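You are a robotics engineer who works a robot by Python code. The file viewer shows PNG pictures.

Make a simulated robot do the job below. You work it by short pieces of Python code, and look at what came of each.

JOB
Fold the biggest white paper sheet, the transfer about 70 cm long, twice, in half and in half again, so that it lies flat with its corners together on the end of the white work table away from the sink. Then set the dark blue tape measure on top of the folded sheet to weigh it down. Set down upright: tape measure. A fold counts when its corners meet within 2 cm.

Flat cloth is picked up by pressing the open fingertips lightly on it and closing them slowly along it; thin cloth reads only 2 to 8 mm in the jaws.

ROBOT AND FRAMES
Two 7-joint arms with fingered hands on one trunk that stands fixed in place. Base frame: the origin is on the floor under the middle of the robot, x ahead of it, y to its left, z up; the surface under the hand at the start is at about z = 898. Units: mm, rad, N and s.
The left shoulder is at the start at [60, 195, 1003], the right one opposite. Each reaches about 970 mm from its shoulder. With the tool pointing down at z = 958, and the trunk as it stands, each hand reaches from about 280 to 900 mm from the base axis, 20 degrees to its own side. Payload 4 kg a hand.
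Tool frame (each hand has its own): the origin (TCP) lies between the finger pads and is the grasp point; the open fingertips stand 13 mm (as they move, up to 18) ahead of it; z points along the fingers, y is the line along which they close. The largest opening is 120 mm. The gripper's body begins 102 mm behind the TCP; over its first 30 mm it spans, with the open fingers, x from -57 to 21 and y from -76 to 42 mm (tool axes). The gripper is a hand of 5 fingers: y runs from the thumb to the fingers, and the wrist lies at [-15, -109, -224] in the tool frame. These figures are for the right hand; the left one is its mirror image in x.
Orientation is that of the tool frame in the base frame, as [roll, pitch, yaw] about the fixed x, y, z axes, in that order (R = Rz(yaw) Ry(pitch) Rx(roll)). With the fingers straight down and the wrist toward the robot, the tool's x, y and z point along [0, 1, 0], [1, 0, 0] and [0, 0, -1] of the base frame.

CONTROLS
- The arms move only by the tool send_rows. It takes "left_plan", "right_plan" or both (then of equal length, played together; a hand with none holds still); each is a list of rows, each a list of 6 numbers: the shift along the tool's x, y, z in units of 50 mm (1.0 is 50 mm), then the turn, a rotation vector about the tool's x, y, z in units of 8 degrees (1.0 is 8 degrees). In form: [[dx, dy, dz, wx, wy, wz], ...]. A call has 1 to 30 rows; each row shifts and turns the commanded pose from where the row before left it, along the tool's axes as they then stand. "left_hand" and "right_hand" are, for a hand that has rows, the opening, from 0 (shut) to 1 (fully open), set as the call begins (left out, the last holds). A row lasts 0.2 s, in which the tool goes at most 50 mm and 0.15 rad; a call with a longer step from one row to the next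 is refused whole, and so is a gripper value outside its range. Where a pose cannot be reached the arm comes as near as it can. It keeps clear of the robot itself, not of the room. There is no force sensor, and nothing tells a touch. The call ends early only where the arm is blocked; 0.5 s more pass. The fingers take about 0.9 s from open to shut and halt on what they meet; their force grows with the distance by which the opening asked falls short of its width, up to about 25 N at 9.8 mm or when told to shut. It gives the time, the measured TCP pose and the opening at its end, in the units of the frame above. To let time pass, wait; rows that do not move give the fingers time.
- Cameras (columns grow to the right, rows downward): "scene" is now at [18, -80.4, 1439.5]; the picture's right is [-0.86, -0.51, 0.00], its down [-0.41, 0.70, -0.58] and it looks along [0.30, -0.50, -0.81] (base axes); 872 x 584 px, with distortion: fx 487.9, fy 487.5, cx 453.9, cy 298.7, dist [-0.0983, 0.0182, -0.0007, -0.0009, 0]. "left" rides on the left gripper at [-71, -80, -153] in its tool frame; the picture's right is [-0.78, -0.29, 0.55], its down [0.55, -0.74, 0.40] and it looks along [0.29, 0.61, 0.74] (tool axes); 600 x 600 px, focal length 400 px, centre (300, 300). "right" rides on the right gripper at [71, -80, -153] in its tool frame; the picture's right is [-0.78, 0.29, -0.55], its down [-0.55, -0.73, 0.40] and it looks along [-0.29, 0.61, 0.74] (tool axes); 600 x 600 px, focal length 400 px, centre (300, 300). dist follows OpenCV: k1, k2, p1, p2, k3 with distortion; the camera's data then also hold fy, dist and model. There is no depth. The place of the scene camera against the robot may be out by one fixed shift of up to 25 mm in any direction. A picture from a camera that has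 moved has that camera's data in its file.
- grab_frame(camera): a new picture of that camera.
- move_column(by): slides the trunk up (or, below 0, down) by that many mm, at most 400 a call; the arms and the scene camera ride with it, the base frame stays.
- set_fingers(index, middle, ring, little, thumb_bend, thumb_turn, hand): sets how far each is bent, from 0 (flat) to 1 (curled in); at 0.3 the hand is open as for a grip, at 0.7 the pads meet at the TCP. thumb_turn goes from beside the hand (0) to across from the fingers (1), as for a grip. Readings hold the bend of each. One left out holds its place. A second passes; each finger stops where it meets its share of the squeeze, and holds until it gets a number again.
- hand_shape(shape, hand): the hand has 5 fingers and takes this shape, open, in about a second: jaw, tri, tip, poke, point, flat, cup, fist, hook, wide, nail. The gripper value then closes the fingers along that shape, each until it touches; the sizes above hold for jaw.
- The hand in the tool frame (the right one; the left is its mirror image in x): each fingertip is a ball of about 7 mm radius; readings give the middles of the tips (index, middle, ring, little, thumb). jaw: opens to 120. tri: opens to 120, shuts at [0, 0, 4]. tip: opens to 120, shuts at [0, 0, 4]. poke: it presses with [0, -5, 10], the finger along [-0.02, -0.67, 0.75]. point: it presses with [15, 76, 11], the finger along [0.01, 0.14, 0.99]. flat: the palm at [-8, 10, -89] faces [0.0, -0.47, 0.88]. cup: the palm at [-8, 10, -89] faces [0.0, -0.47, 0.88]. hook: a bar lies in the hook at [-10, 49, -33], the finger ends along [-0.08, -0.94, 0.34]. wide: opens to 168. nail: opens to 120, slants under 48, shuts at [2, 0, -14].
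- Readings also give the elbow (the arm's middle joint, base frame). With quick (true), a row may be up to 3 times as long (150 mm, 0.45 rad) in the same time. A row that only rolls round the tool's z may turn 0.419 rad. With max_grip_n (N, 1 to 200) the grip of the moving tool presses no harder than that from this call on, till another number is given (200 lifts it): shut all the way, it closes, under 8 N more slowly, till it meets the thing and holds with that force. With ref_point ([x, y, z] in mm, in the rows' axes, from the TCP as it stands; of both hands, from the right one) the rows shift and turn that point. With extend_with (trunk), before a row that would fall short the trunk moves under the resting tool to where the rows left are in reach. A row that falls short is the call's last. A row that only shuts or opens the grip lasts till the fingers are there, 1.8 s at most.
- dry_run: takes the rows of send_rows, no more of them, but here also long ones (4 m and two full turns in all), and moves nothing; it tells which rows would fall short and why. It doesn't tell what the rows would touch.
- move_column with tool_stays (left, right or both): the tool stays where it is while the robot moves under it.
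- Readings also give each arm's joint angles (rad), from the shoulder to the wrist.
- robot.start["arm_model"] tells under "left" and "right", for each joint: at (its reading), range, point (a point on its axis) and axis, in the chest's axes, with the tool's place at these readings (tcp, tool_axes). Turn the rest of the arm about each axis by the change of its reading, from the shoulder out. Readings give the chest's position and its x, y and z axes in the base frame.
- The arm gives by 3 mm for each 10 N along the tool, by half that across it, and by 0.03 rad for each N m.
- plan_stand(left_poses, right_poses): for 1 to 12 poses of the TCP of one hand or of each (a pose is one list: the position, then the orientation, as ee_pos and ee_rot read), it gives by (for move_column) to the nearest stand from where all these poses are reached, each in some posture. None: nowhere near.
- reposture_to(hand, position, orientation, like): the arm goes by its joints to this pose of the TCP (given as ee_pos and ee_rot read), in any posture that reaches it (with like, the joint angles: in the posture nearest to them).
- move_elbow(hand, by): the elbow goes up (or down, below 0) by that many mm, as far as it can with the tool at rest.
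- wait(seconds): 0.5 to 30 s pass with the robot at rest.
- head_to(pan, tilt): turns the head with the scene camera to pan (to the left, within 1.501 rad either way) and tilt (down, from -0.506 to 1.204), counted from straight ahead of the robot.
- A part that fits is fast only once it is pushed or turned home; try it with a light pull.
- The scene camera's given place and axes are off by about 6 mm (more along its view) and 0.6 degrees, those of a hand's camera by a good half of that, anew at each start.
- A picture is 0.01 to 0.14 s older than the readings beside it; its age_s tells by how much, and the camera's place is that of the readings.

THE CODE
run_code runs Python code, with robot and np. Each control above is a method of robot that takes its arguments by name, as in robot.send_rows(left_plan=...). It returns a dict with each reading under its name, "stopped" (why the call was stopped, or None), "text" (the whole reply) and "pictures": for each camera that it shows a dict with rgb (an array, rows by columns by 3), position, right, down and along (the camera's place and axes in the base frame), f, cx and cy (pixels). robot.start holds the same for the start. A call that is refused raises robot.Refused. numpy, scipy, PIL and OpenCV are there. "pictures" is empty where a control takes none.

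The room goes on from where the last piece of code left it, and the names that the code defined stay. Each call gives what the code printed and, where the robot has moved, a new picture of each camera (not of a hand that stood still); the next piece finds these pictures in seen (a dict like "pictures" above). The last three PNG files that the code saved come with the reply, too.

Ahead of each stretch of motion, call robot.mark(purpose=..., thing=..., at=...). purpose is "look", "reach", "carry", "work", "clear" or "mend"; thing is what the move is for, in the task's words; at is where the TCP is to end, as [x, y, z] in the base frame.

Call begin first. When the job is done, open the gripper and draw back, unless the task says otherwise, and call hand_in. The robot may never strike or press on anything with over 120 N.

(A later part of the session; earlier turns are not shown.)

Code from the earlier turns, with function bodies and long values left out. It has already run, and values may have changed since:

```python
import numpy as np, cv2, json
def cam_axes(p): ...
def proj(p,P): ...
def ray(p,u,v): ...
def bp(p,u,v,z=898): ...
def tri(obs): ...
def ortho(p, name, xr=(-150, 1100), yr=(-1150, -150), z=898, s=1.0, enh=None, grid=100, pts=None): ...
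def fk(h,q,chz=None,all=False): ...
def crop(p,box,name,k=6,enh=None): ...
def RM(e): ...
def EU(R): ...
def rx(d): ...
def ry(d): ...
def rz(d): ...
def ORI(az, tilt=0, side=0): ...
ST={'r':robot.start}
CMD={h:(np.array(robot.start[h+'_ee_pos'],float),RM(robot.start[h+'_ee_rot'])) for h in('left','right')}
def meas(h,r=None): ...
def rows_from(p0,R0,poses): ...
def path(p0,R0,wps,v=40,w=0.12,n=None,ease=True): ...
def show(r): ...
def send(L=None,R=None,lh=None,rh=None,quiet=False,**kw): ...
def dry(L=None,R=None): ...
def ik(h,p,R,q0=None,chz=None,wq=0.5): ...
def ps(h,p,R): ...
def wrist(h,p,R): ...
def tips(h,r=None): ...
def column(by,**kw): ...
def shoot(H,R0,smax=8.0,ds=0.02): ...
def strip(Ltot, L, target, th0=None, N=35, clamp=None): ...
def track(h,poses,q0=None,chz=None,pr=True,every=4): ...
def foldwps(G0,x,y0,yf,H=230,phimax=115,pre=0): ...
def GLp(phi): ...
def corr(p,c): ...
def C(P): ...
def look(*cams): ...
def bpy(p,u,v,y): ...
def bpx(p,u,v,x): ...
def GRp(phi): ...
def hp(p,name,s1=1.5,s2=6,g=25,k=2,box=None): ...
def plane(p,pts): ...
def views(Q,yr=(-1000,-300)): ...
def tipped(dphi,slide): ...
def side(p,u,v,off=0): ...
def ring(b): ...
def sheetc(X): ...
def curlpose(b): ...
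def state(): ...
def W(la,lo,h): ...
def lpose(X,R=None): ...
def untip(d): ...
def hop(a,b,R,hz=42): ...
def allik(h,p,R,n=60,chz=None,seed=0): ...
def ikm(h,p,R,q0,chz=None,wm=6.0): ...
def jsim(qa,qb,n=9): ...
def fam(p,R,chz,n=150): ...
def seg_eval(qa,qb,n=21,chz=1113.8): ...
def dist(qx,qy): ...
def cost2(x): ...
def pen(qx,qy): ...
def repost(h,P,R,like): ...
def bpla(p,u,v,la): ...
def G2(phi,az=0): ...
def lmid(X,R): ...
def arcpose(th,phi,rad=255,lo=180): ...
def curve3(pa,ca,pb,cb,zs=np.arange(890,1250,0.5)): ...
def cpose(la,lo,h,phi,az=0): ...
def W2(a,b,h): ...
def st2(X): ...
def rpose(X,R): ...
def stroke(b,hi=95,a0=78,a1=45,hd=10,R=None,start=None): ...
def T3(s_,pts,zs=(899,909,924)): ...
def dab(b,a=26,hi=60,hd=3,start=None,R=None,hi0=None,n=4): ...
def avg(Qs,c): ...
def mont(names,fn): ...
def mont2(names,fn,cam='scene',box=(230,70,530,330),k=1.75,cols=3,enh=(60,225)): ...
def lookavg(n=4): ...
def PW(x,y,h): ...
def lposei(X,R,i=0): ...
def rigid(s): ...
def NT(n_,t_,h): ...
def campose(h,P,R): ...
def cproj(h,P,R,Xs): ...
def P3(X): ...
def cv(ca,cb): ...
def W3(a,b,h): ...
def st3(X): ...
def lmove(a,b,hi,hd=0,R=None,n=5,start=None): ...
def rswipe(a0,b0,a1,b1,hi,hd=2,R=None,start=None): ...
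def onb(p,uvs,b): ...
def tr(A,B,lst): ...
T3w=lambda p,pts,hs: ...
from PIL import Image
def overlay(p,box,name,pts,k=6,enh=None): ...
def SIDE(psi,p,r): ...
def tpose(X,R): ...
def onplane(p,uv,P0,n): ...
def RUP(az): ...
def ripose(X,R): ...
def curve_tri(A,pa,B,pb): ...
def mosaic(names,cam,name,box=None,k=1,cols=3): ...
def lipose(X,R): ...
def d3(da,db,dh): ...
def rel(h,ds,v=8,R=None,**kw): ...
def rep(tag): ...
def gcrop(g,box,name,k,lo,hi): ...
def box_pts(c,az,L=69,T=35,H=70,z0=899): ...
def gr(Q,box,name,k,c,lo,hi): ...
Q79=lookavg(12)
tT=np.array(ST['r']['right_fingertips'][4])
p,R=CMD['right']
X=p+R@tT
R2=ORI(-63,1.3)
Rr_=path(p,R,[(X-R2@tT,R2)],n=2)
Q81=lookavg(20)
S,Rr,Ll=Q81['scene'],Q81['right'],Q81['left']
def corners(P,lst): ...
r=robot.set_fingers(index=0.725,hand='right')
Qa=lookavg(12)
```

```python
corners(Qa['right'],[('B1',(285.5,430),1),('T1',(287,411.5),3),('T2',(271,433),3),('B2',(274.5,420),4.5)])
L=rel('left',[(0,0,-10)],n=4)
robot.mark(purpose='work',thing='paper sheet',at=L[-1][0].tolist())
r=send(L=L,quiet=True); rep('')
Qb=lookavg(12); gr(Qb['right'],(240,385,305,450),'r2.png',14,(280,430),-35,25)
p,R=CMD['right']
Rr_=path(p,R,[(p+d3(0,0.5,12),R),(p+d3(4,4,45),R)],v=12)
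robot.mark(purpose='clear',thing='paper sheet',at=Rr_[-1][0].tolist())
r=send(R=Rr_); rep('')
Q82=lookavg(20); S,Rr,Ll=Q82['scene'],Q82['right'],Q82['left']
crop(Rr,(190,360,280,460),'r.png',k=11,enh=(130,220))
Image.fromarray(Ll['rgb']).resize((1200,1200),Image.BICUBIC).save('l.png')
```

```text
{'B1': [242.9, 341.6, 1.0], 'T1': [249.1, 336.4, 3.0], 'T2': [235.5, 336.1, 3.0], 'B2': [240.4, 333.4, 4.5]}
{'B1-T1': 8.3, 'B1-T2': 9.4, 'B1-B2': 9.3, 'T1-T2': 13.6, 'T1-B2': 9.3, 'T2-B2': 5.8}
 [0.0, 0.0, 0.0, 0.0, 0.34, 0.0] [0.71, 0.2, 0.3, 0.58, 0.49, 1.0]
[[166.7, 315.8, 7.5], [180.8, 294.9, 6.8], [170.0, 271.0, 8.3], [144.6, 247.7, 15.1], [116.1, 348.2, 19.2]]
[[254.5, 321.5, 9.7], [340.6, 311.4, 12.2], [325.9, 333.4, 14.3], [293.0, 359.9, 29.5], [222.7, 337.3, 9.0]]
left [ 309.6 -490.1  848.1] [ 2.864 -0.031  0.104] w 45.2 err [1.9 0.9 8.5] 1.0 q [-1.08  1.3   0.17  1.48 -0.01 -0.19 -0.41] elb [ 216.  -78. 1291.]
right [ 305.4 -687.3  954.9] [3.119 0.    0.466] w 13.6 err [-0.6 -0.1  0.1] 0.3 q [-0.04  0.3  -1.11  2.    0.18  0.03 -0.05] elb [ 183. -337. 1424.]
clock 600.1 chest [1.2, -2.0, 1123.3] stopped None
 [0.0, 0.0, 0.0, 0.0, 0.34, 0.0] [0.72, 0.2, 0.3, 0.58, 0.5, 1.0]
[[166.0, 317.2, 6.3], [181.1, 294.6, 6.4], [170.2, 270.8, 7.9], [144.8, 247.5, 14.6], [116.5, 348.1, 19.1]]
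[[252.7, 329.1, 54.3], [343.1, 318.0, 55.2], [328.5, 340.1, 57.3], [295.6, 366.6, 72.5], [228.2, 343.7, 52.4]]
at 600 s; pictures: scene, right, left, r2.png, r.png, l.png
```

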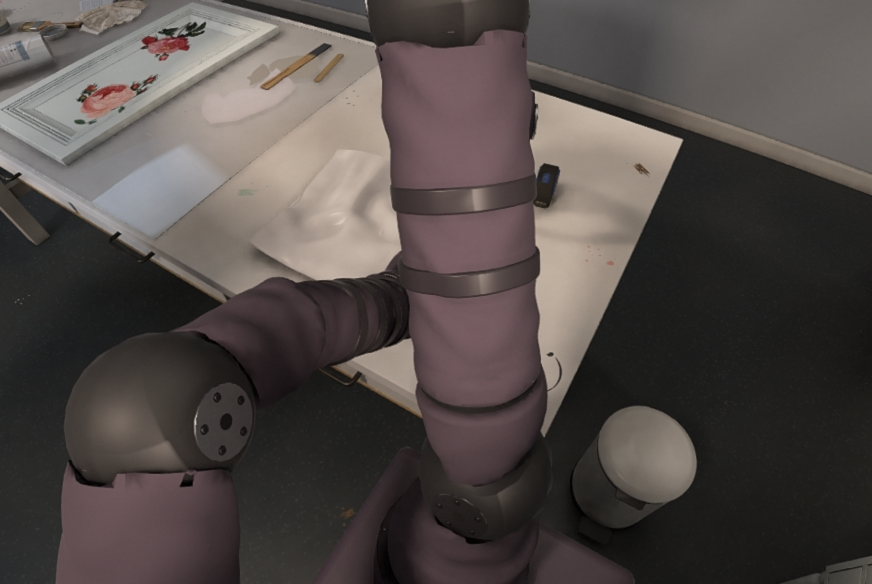

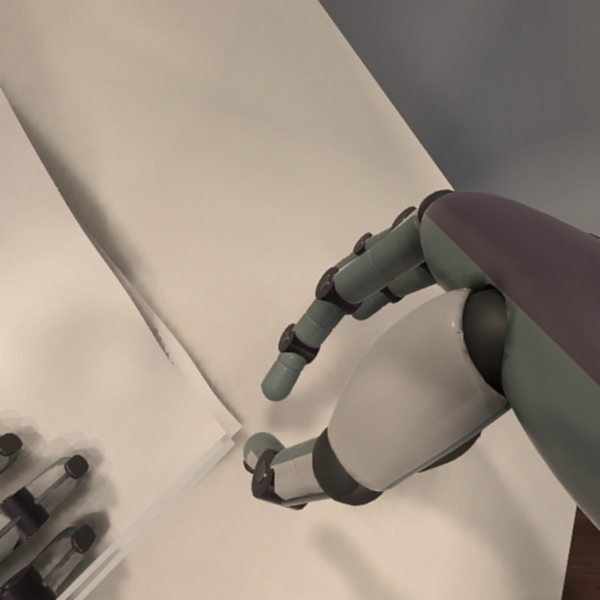

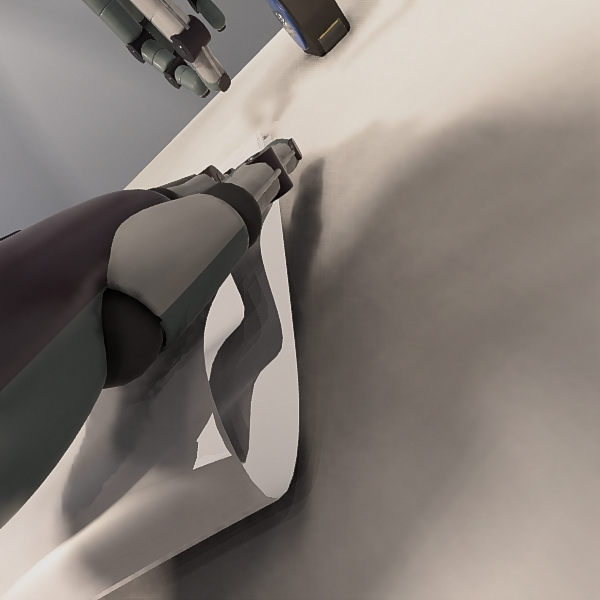

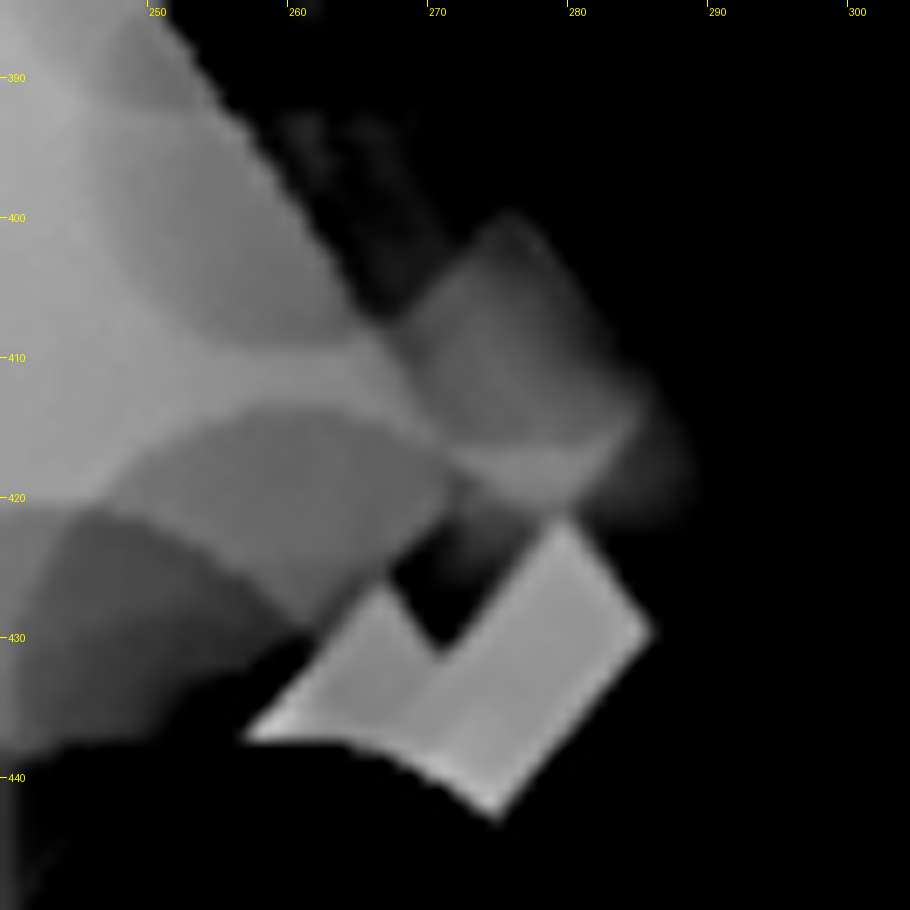

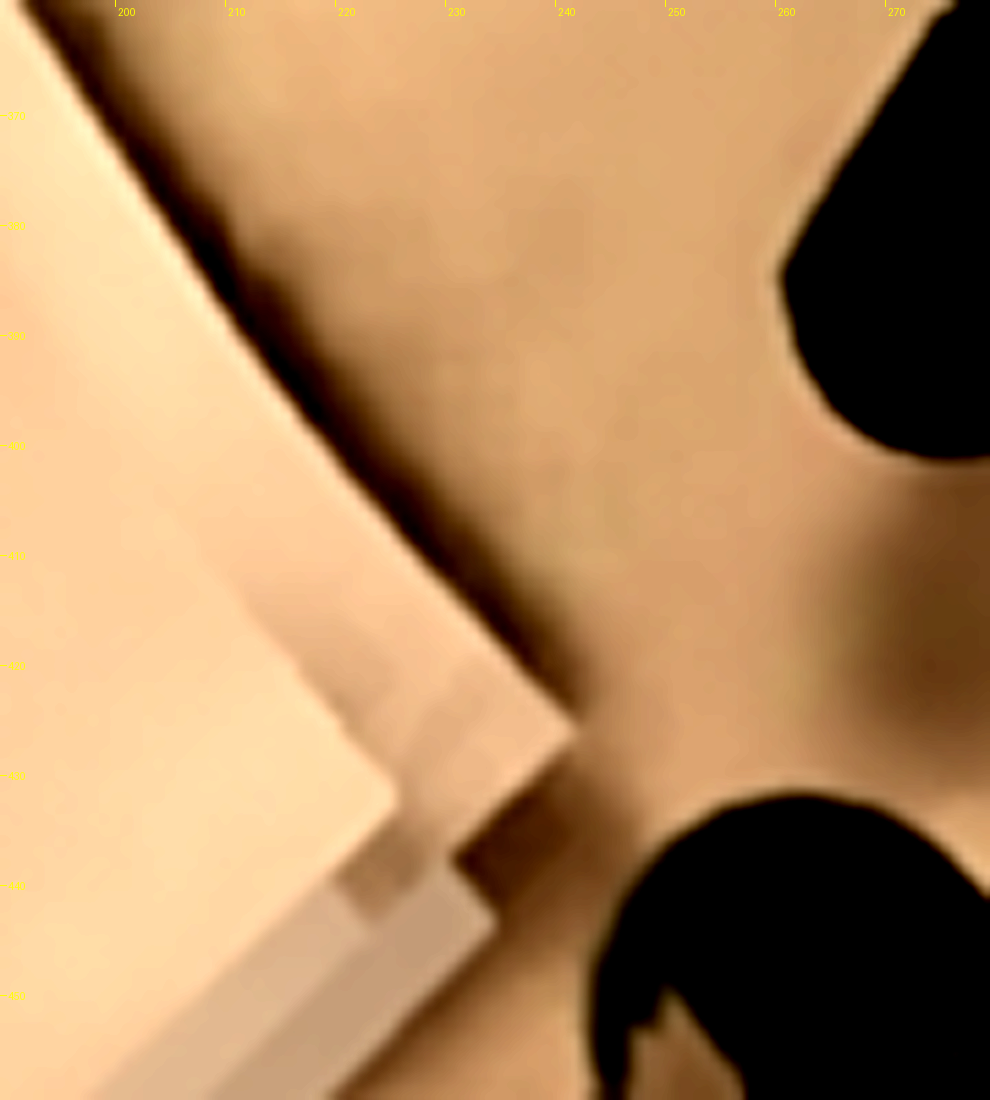

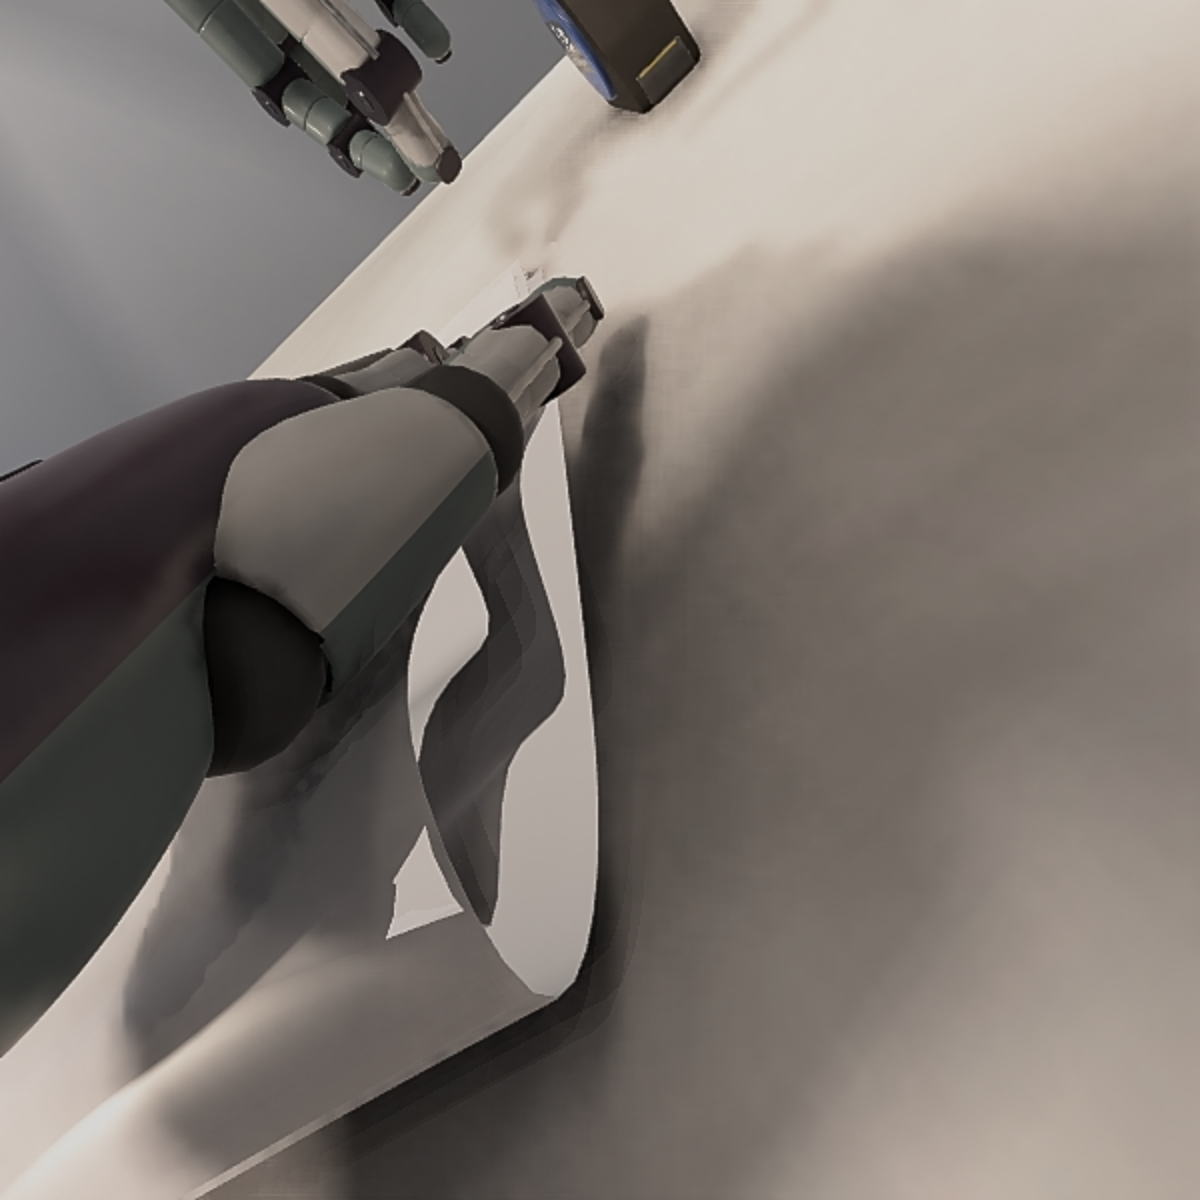

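```python
rep('')
print(CMD)
```

```text
 [0.0, 0.0, 0.0, 0.0, 0.34, 0.0] [0.72, 0.2, 0.3, 0.58, 0.5, 1.0]
[[166.0, 317.2, 6.3], [181.1, 294.6, 6.4], [170.2, 270.8, 7.9], [144.8, 247.5, 14.6], [116.5, 348.1, 19.1]]
[[252.7, 329.1, 54.3], [343.1, 318.0, 55.2], [328.5, 340.1, 57.3], [295.6, 366.6, 72.5], [228.2, 343.7, 52.4]]
{'left': (array([ 307.7026413 , -490.9937503 ,  839.61748972]), array([[ 0.9948006 ,  0.08418598,  0.05731052],
       [ 0.09610093, -0.96225019, -0.2546354 ],
       [ 0.03371033,  0.25881905, -0.96533741]])), 'right': (array([ 305.95252879, -687.22751005,  954.81639124]), array([[ 8.91006524e-01,  4.53873647e-01,  1.02998339e-02],
       [ 4.53990500e-01, -8.90777187e-01, -2.02145622e-02],
       [-8.67361738e-19,  2.26873336e-02, -9.99742609e-01]]))}
at 600 s; pictures: none, as the robot has not moved
```

```python
Q83=lookavg(4)
Image.fromarray(Q83['right']['rgb']).save('r.png')
crop(Q83['scene'],(235,100,540,360),'s.png',k=3)
crop(Q83['right'],(190,390,290,480),'c.png',k=9)
corners(Q83['right'],[('B1',(235,443.5),0.5),('T1',(242,426),2),('T2',(223.5,443.5),3),('B2',(226,432),5)])
print(ST['r']['text'])
```

```text
{'B1': [244.3, 344.7, 0.5], 'T1': [253.3, 341.4, 2.0], 'T2': [238.8, 339.2, 3.0], 'B2': [243.2, 335.9, 5.0]}
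{'B1-T1': 9.7, 'B1-T2': 8.2, 'B1-B2': 9.9, 'T1-T2': 14.7, 'T1-B2': 11.9, 'T2-B2': 5.9}
clock: 600.1
left_ee_pos: [309.6, -490.1, 848.1]
left_ee_rot: [2.864, -0.031, 0.104]
left_width: 45.2
left_shape: fingers
left_bend: [0.0, 0.0, 0.0, 0.0, 0.34, 0.0]
left_fingertips: [[-12.4, 117.3, -26.5], [11.2, 130.1, -22.2], [34.2, 118.2, -26.4], [55.8, 93.9, -39.6], [-46.3, 75.7, -52.7]]
left_joint angles: [-1.084, 1.295, 0.168, 1.478, -0.012, -0.187, -0.408]
left_elbow: [216.4, -77.6, 1290.6]
right_ee_pos: [305.4, -687.3, 954.9]
right_ee_rot: [3.119, 0.0, 0.466]
right_width: 13.6
right_shape: fingers
right_bend: [0.72, 0.2, 0.3, 0.58, 0.5, 1.0]
right_fingertips: [[5.4, -1.0, 1.6], [-10.0, 88.8, 2.7], [-26.9, 68.5, 0.1], [-42.8, 29.7, -15.9], [-1.6, -28.7, 2.9]]
right_joint angles: [-0.035, 0.297, -1.114, 2.004, 0.182, 0.033, -0.054]
right_elbow: [182.7, -336.6, 1424.2]
right joints allow a turn about the tool's z of: [0.349, 0.0]
trunk travel left (down, up): [-545.0, 45.0]
chest position: [1.2, -2.0, 1123.3]
chest axes: [[1.0, 0.0, -0.001], [0.0, 1.0, 0.0022], [0.001, -0.0022, 1.0]]
head pan, tilt: [-1.037, 0.946]
at 600 s; pictures: r.png, s.png, c.png
```

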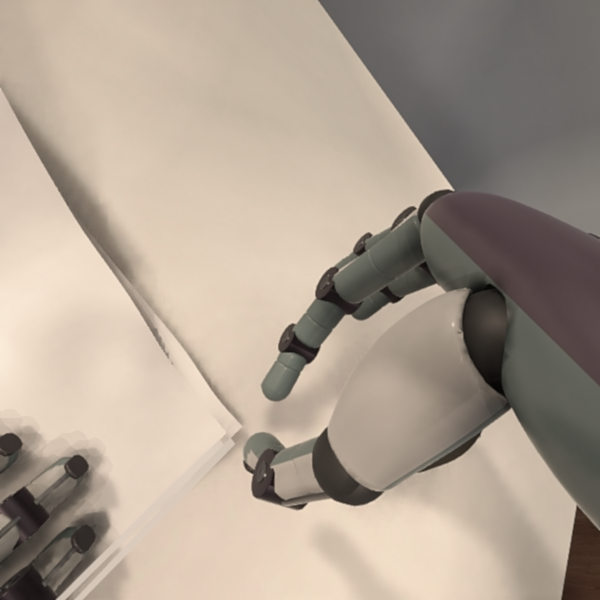

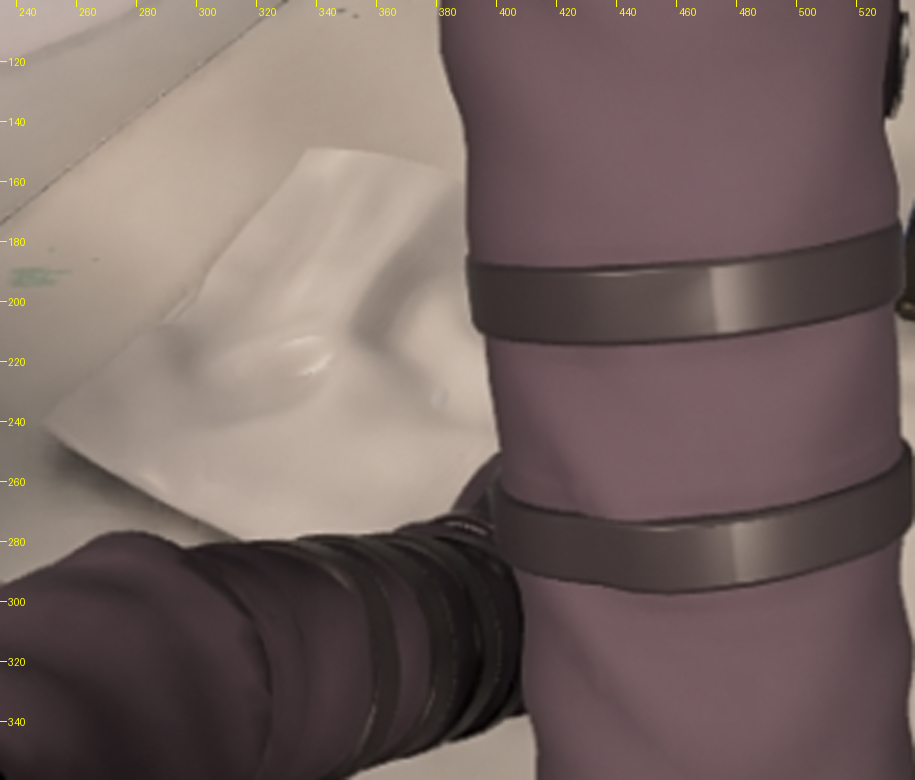

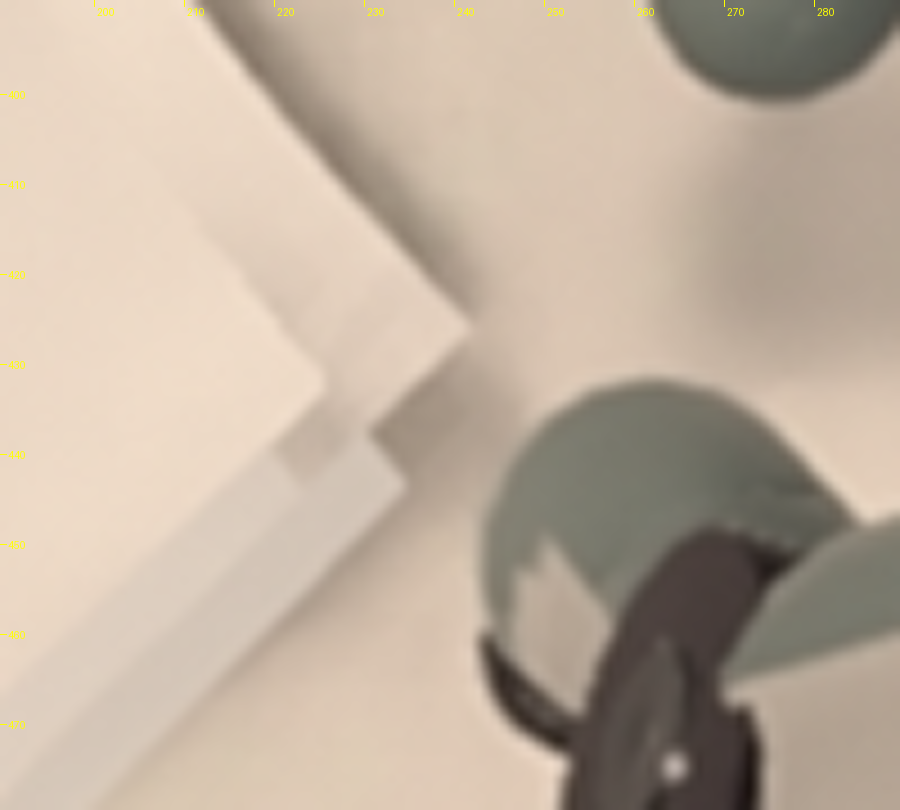

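```python
PT=np.array([227,-783,1040.]); RT=ORI(10,0)
wp=[(W3(280,350,100),ORI(-50,1)),(W3(305,385,132),ORI(-22,0)),(PT,RT)]
pl=path(*CMD['right'],wp,v=40,w=0.14)
print(len(pl)); print(dry(R=pl))
```

```text
11
every row is in reach
right fingertips at the last pose, as now bent (base frame): [[225.0, -778.0, 1039.0], [316.0, -779.0, 1037.0], [299.0, -798.0, 1040.0], [263.0, -821.0, 1055.0], [199.0, -789.0, 1037.0]]
at 600 s; pictures: scene
```

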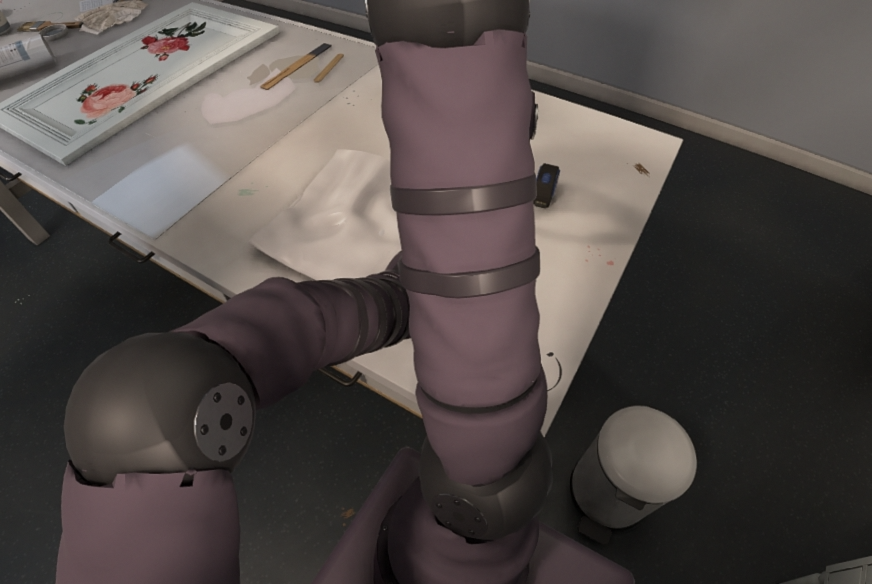

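```python
robot.mark(purpose='reach',thing='dark blue tape measure',at=[227,-785,942])
r=send(R=pl,rh=0.62)
rep('')
Q84=lookavg(3)
Image.fromarray(Q84['right']['rgb']).save('r.png')
crop(Q84['scene'],(235,100,640,360),'s.png',k=2)
```

```text
left [ 309.4 -490.1  848. ] [ 2.864 -0.031  0.104] w 45.2 err [1.7 0.9 8.4] 1.0 q [-1.08  1.29  0.17  1.48 -0.01 -0.19 -0.41] elb [ 217.  -79. 1288.]
right [ 226.3 -781.9 1039.7] [ 3.140e+00 -2.000e-03  1.744e+00] w 73.8 err [-0.7  1.1 -0.3] 0.2 q [ 1.14  0.47 -0.37  1.    0.78  1.44 -1.74] elb [ 126. -462. 1342.]
clock 602.9 chest [1.3, -1.7, 1122.9] stopped None
 [0.0, 0.0, 0.0, 0.0, 0.34, 0.0] [0.46, 0.45, 0.45, 0.45, 0.45, 1.0]
[[166.0, 317.4, 6.2], [182.3, 295.2, 6.4], [170.1, 271.0, 7.8], [144.7, 247.7, 14.5], [116.5, 348.3, 19.0]]
[[328.4, 383.9, 135.4], [346.1, 384.3, 136.2], [362.2, 383.2, 141.2], [377.8, 381.6, 156.2], [334.5, 473.7, 136.4]]
at 603 s; pictures: scene, right, r.png, s.png
```

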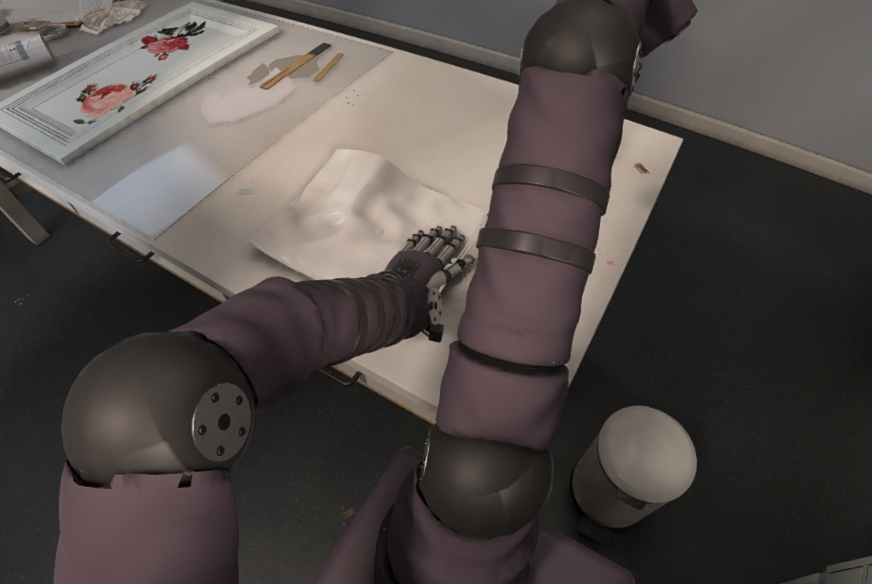

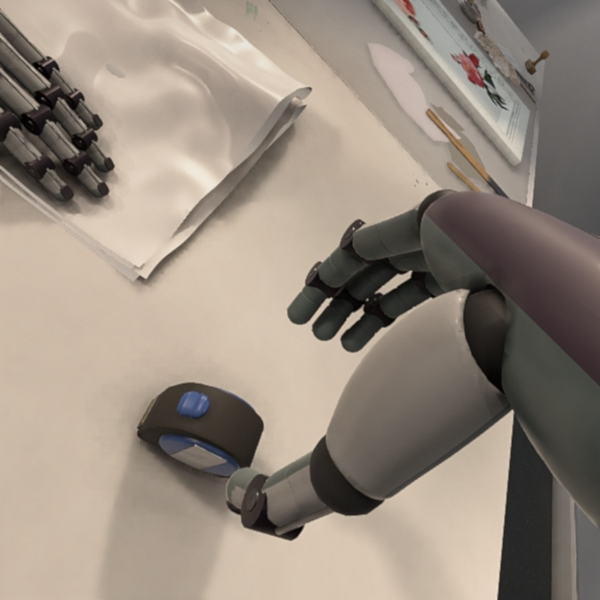

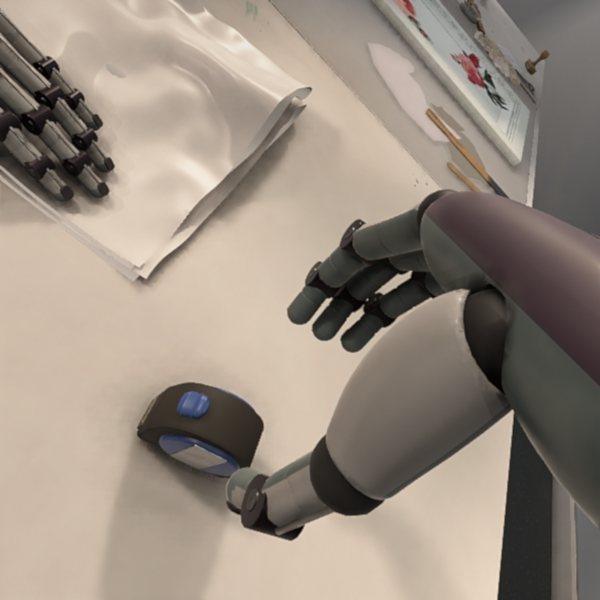

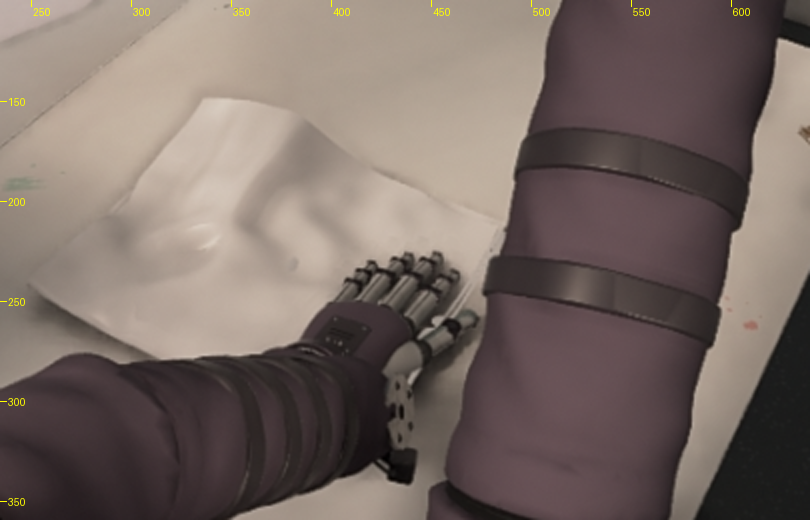

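```python
P=Q84['right']
crop(P,(110,60,330,300),'e.png',k=4)
overlay(P,(110,350,300,510),'t.png',box_pts((228,-786),-80),k=5)
crop(Q84['scene'],(240,130,500,300),'s.png',k=4,enh=(110,215))
```

```text
at 603 s; pictures: e.png, t.png, s.png
```

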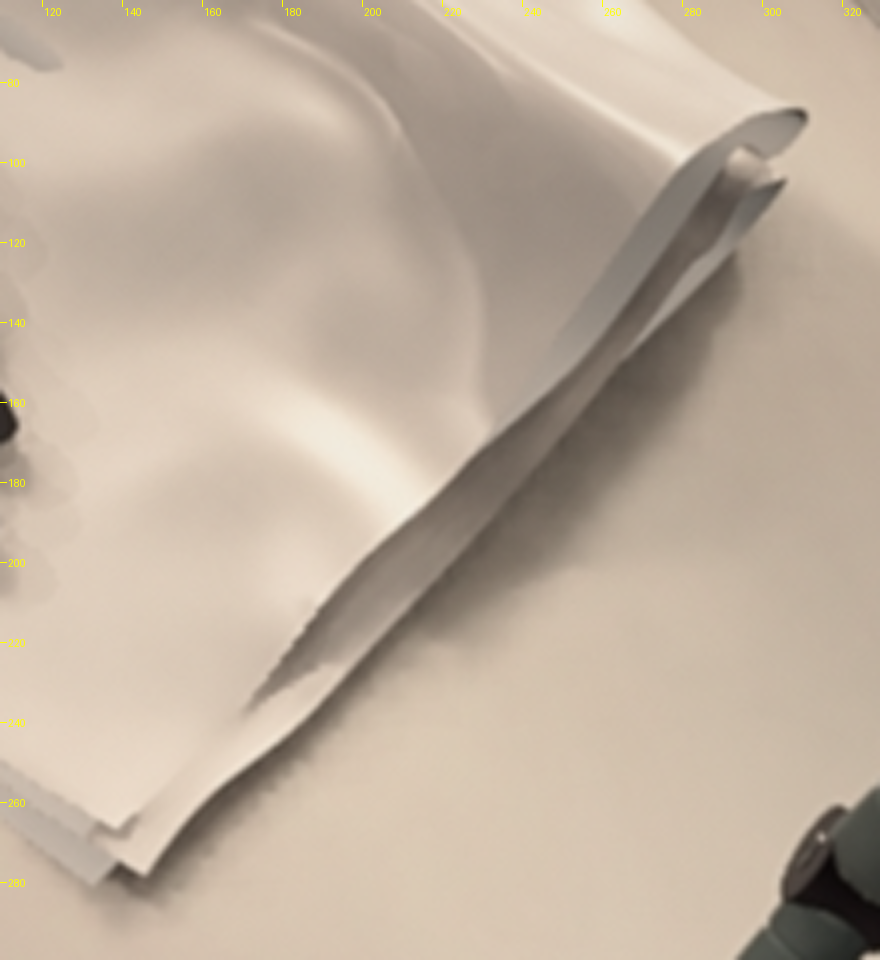

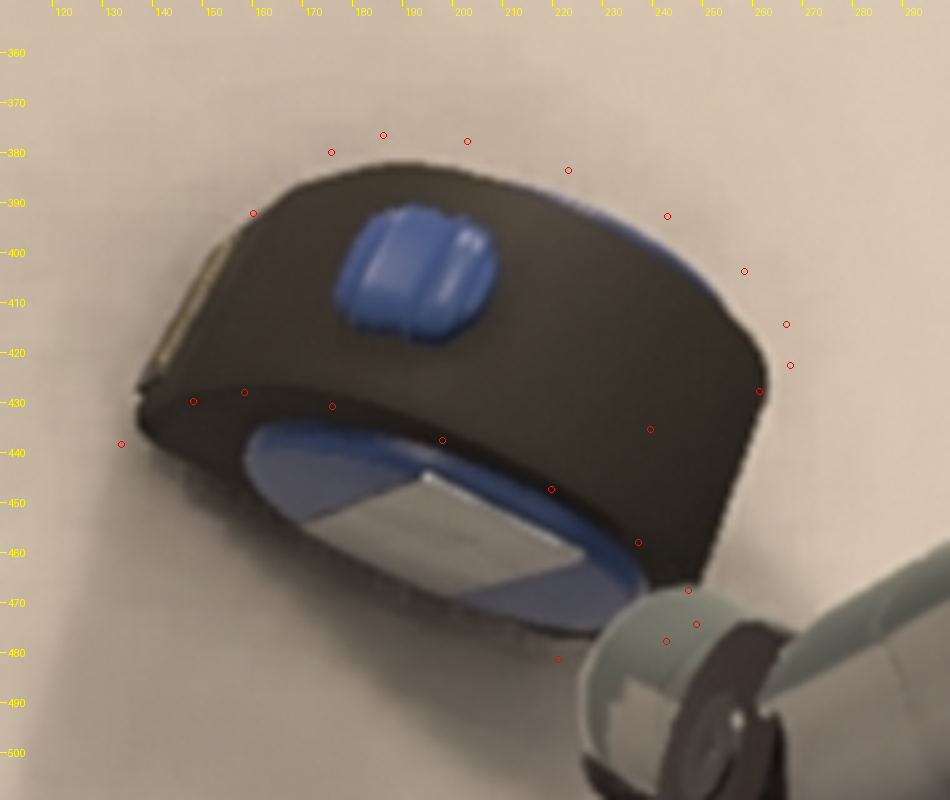

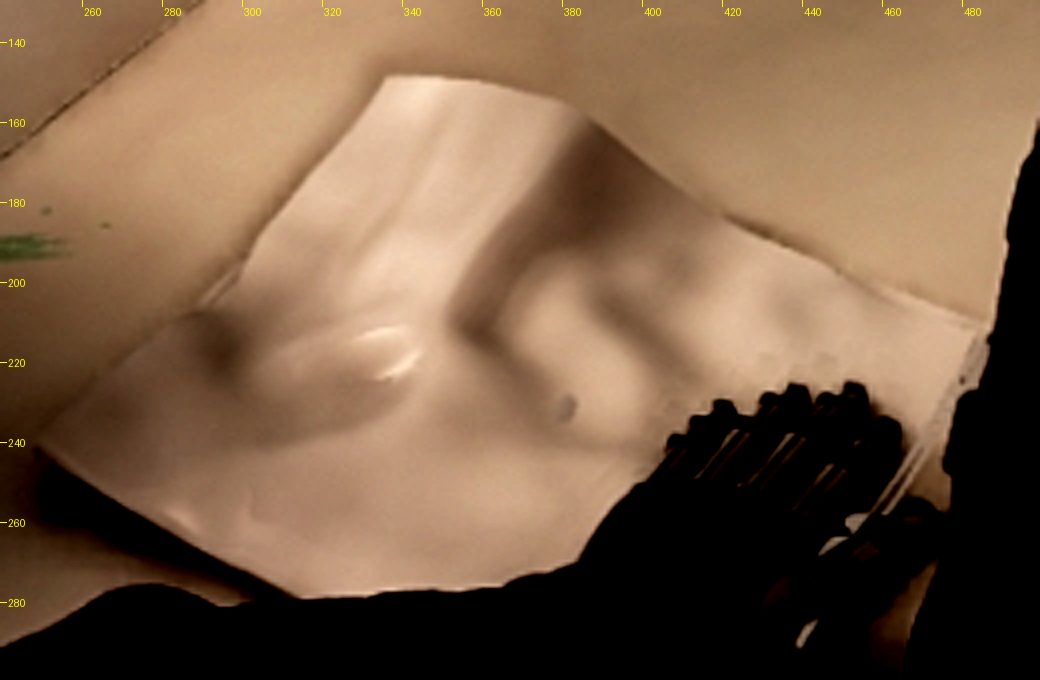

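```python
S=Q84['scene']
tr(P,S,[('c1top',(311,88),(336,148.5)),('ridge',(281,100),(383,157)),('valley',(232,168),(418,182)),('B2c',(139,266),(483,212))])
T3w(P,[('c1low',(306,104))],[0,10,20,30])
T3w(P,[('c1top',(311,88))],[10,20,30,40])
corners(P,[('B1',(132.5,281),0.5),('T1',(146,278.5),2),('T2',(133,268),3),('B2',(139,266.5),5)])
```

```text
c1top [274.3  14.9  46.6] [[0.4, -0.2], [0.1, 0.2]]
ridge [254.8 129.6  72.6] [[-1.3, 0.8], [-0.3, -0.8]]
valley [254.9 199.   28.7] [[1.3, -0.8], [0.4, 0.7]]
B2c [241.4 334.4   8.8] [[1.0, -0.8], [0.4, 0.4]]
c1low [[282.0, -34.0, 0.0], [282.0, -15.0, 10.0], [281.0, 3.0, 20.0], [280.0, 22.0, 30.0]]
c1top [[276.0, -58.0, 10.0], [275.0, -38.0, 20.0], [275.0, -18.0, 30.0], [274.0, 2.0, 40.0]]
{'B1': [243.5, 344.9, 0.5], 'T1': [250.4, 337.6, 2.0], 'T2': [238.1, 336.4, 3.0], 'B2': [241.1, 333.6, 5.0]}
{'B1-T1': 10.2, 'B1-T2': 10.4, 'B1-B2': 12.4, 'T1-T2': 12.4, 'T1-B2': 10.6, 'T2-B2': 4.6}
at 603 s; pictures: none, as the robot has not moved
```

```python
T3w(S,[('c00',(248.5,242)),('k1',(290,207)),('dimple',(335,217)),('ridge_end',(355,212)),('dent',(381,231)),('cr2',(312,279))],[0,20,40,60])
Image.fromarray(Q84['left']['rgb']).save('l.png')
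crop(P,(0,0,330,300),'e.png',k=3,enh=(110,240))
for z in (943,):
    G=np.array([226.5,-783,z]); 
    for az,(a,b) in [(-80,(215,215)),(-80,(205,135)),(-60,(205,135))]:
        X=W3(a,b,z-899+5)
        print(az,a,b,X.round(), dry(R=path(*CMD['right'],[(G,RT),(G+[0,0,90],RT),(W3(a+20,b+30,140),ORI(az)),(X,ORI(az))],v=120,w=0.4,ease=False))[:150])
```

```text
c00 [[32.0, -45.0, 0.0], [19.0, -28.0, 20.0], [6.0, -12.0, 40.0], [-7.0, 5.0, 60.0]]
k1 [[137.0, -21.0, 0.0], [121.0, -5.0, 20.0], [104.0, 11.0, 40.0], [88.0, 27.0, 60.0]]
dimple [[142.0, 74.0, 0.0], [126.0, 88.0, 20.0], [109.0, 101.0, 40.0], [93.0, 114.0, 60.0]]
ridge_end [[167.0, 104.0, 0.0], [150.0, 116.0, 20.0], [133.0, 129.0, 40.0], [115.0, 141.0, 60.0]]
dent [[139.0, 172.0, 0.0], [123.0, 182.0, 20.0], [106.0, 192.0, 40.0], [90.0, 202.0, 60.0]]
cr2 [[-2.0, 108.0, 0.0], [-15.0, 120.0, 20.0], [-27.0, 133.0, 40.0], [-39.0, 145.0, 60.0]]
-80 215 215 [ 416. -627.  948.] every row is in reach
right fingertips at the last pose, as now bent (base frame): [[429.0, -670.0, 943.0], [412.0, -674.0, 943.0], [396.0, -676.0, 94
-80 205 135 [ 493. -603.  948.] every row is in reach
right fingertips at the last pose, as now bent (base frame): [[506.0, -646.0, 942.0], [489.0, -650.0, 943.0], [474.0, -653.0, 94
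-60 205 135 [ 493. -603.  948.] every row is in reach
right fingertips at the last pose, as now bent (base frame): [[520.0, -639.0, 943.0], [506.0, -648.0, 943.0], [492.0, -656.0, 94
at 603 s; pictures: scene, l.png, e.png
```

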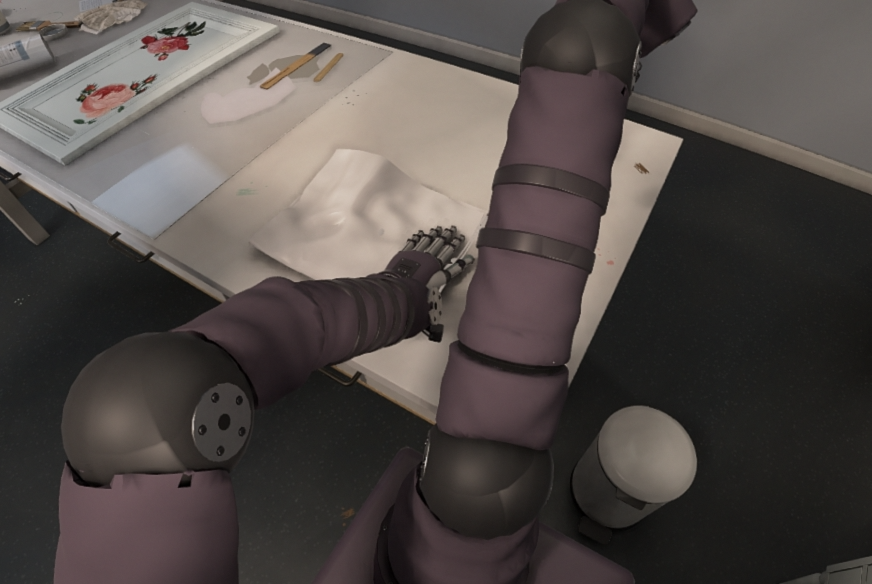

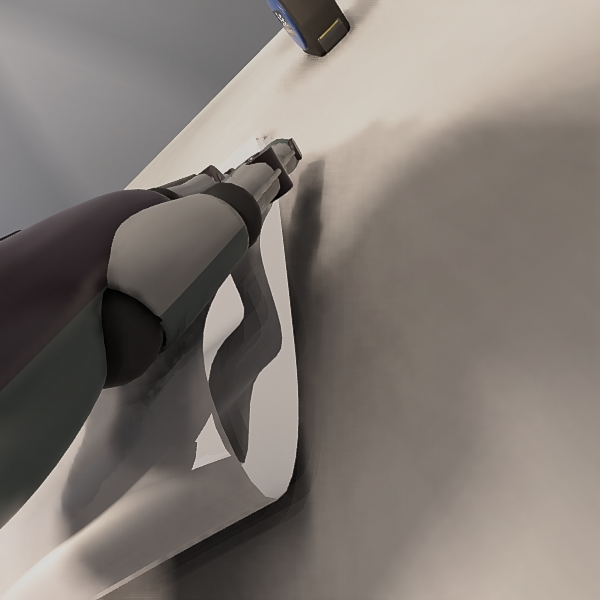

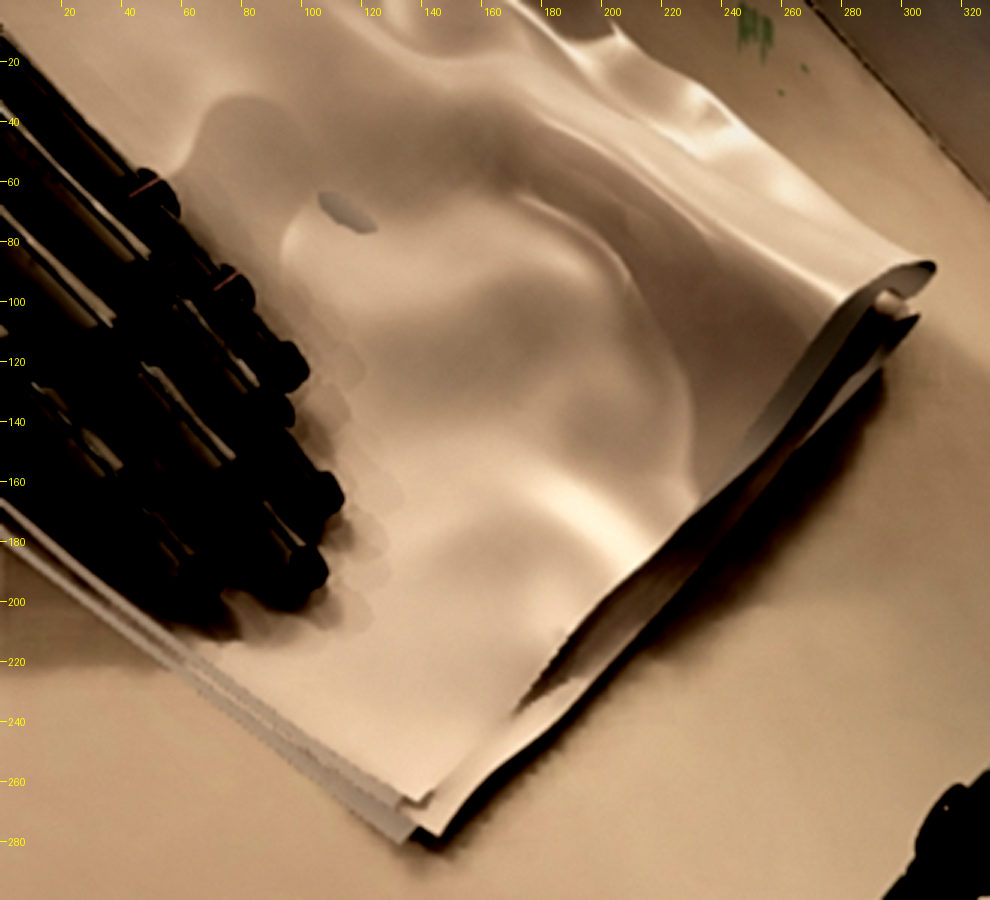

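```python
G=np.array([226.5,-783.5,942.])
robot.mark(purpose='reach',thing='dark blue tape measure',at=G.tolist())
pl=path(*CMD['right'],[(G,RT)],v=28)
send(R=pl,quiet=True)
r=send(R=[(G,RT)]*3,rh=0.0,max_grip_n=40)
rep('')
Q85=lookavg(2)
Image.fromarray(Q85['left']['rgb']).save('l.png')
```

```text
left [ 309.5 -490.1  848.1] [ 2.864 -0.031  0.104] w 45.2 err [1.8 0.9 8.5] 1.0 q [-1.08  1.29  0.17  1.48 -0.01 -0.19 -0.41] elb [ 216.  -77. 1288.]
right [ 227.5 -783.6  942.3] [ 3.140e+00 -2.000e-03  1.742e+00] w 22.8 err [ 1.  -0.1  0.3] 0.2 q [ 1.18  0.58 -0.34  1.07  0.83  1.3  -1.87] elb [ 132. -485. 1309.]
clock 607.1 chest [1.4, -1.7, 1122.9] stopped None
 [0.0, 0.0, 0.0, 0.0, 0.34, 0.0] [0.63, 0.63, 0.64, 0.67, 0.6, 1.0]
[[166.0, 317.3, 6.3], [182.7, 295.3, 6.2], [170.1, 270.9, 7.9], [144.7, 247.6, 14.6], [116.5, 348.2, 19.1]]
[[330.2, 409.4, 37.8], [348.4, 410.1, 38.2], [363.3, 410.8, 43.3], [380.0, 412.3, 58.5], [335.5, 450.2, 39.4]]
at 607 s; pictures: scene, right, l.png
```

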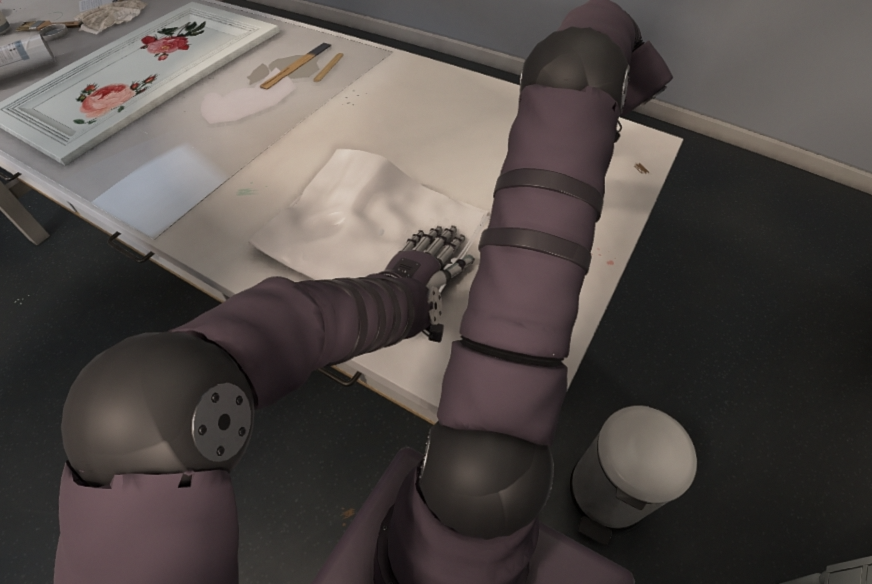

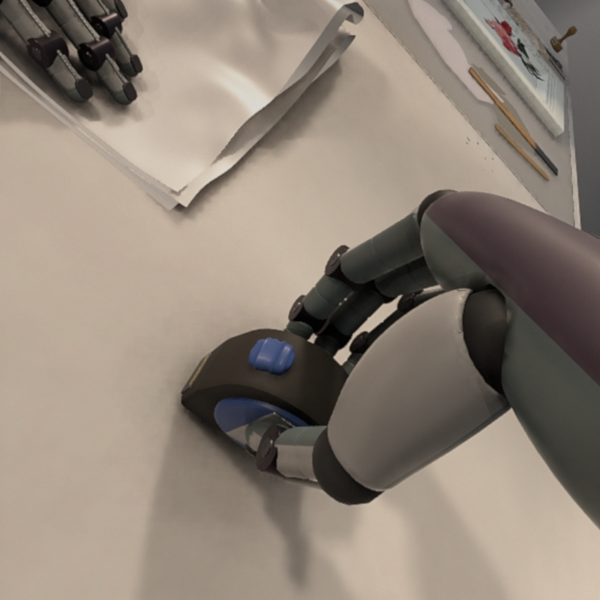

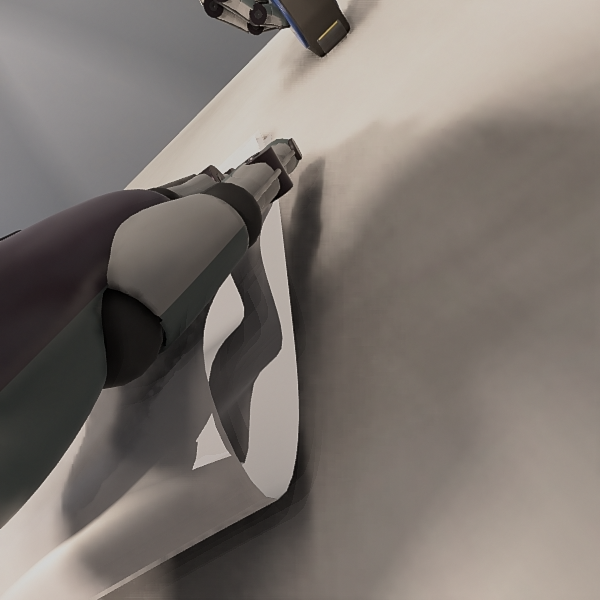

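```python
P=Q85['right']
tp=tips('right')
print(tp.round(1))
overlay(P,(160,290,380,490),'t.png',box_pts((228,-786),-80,L=66,T=32,H=66)+[(str(i),tp[i]) for i in range(5)],k=5,enh=(10,190))
a=Q84['left']['rgb'][0:80,180:380]; b=Q85['left']['rgb'][0:80,180:380]
Image.fromarray(cv2.resize(np.vstack([a,b]),None,fx=5,fy=5,interpolation=cv2.INTER_CUBIC)).save('l.png')
crop(P,(150,0,380,220),'e.png',k=4)
print(robot.grab_frame(camera='right')['text'])
```

```text
[[ 244.2 -774.3  936.8]
 [ 246.7 -792.4  937.2]
 [ 248.5 -807.2  942.3]
 [ 250.  -823.8  957.5]
 [ 204.9 -786.6  938.4]]
taken
at 607 s; pictures: t.png, l.png, e.png
```

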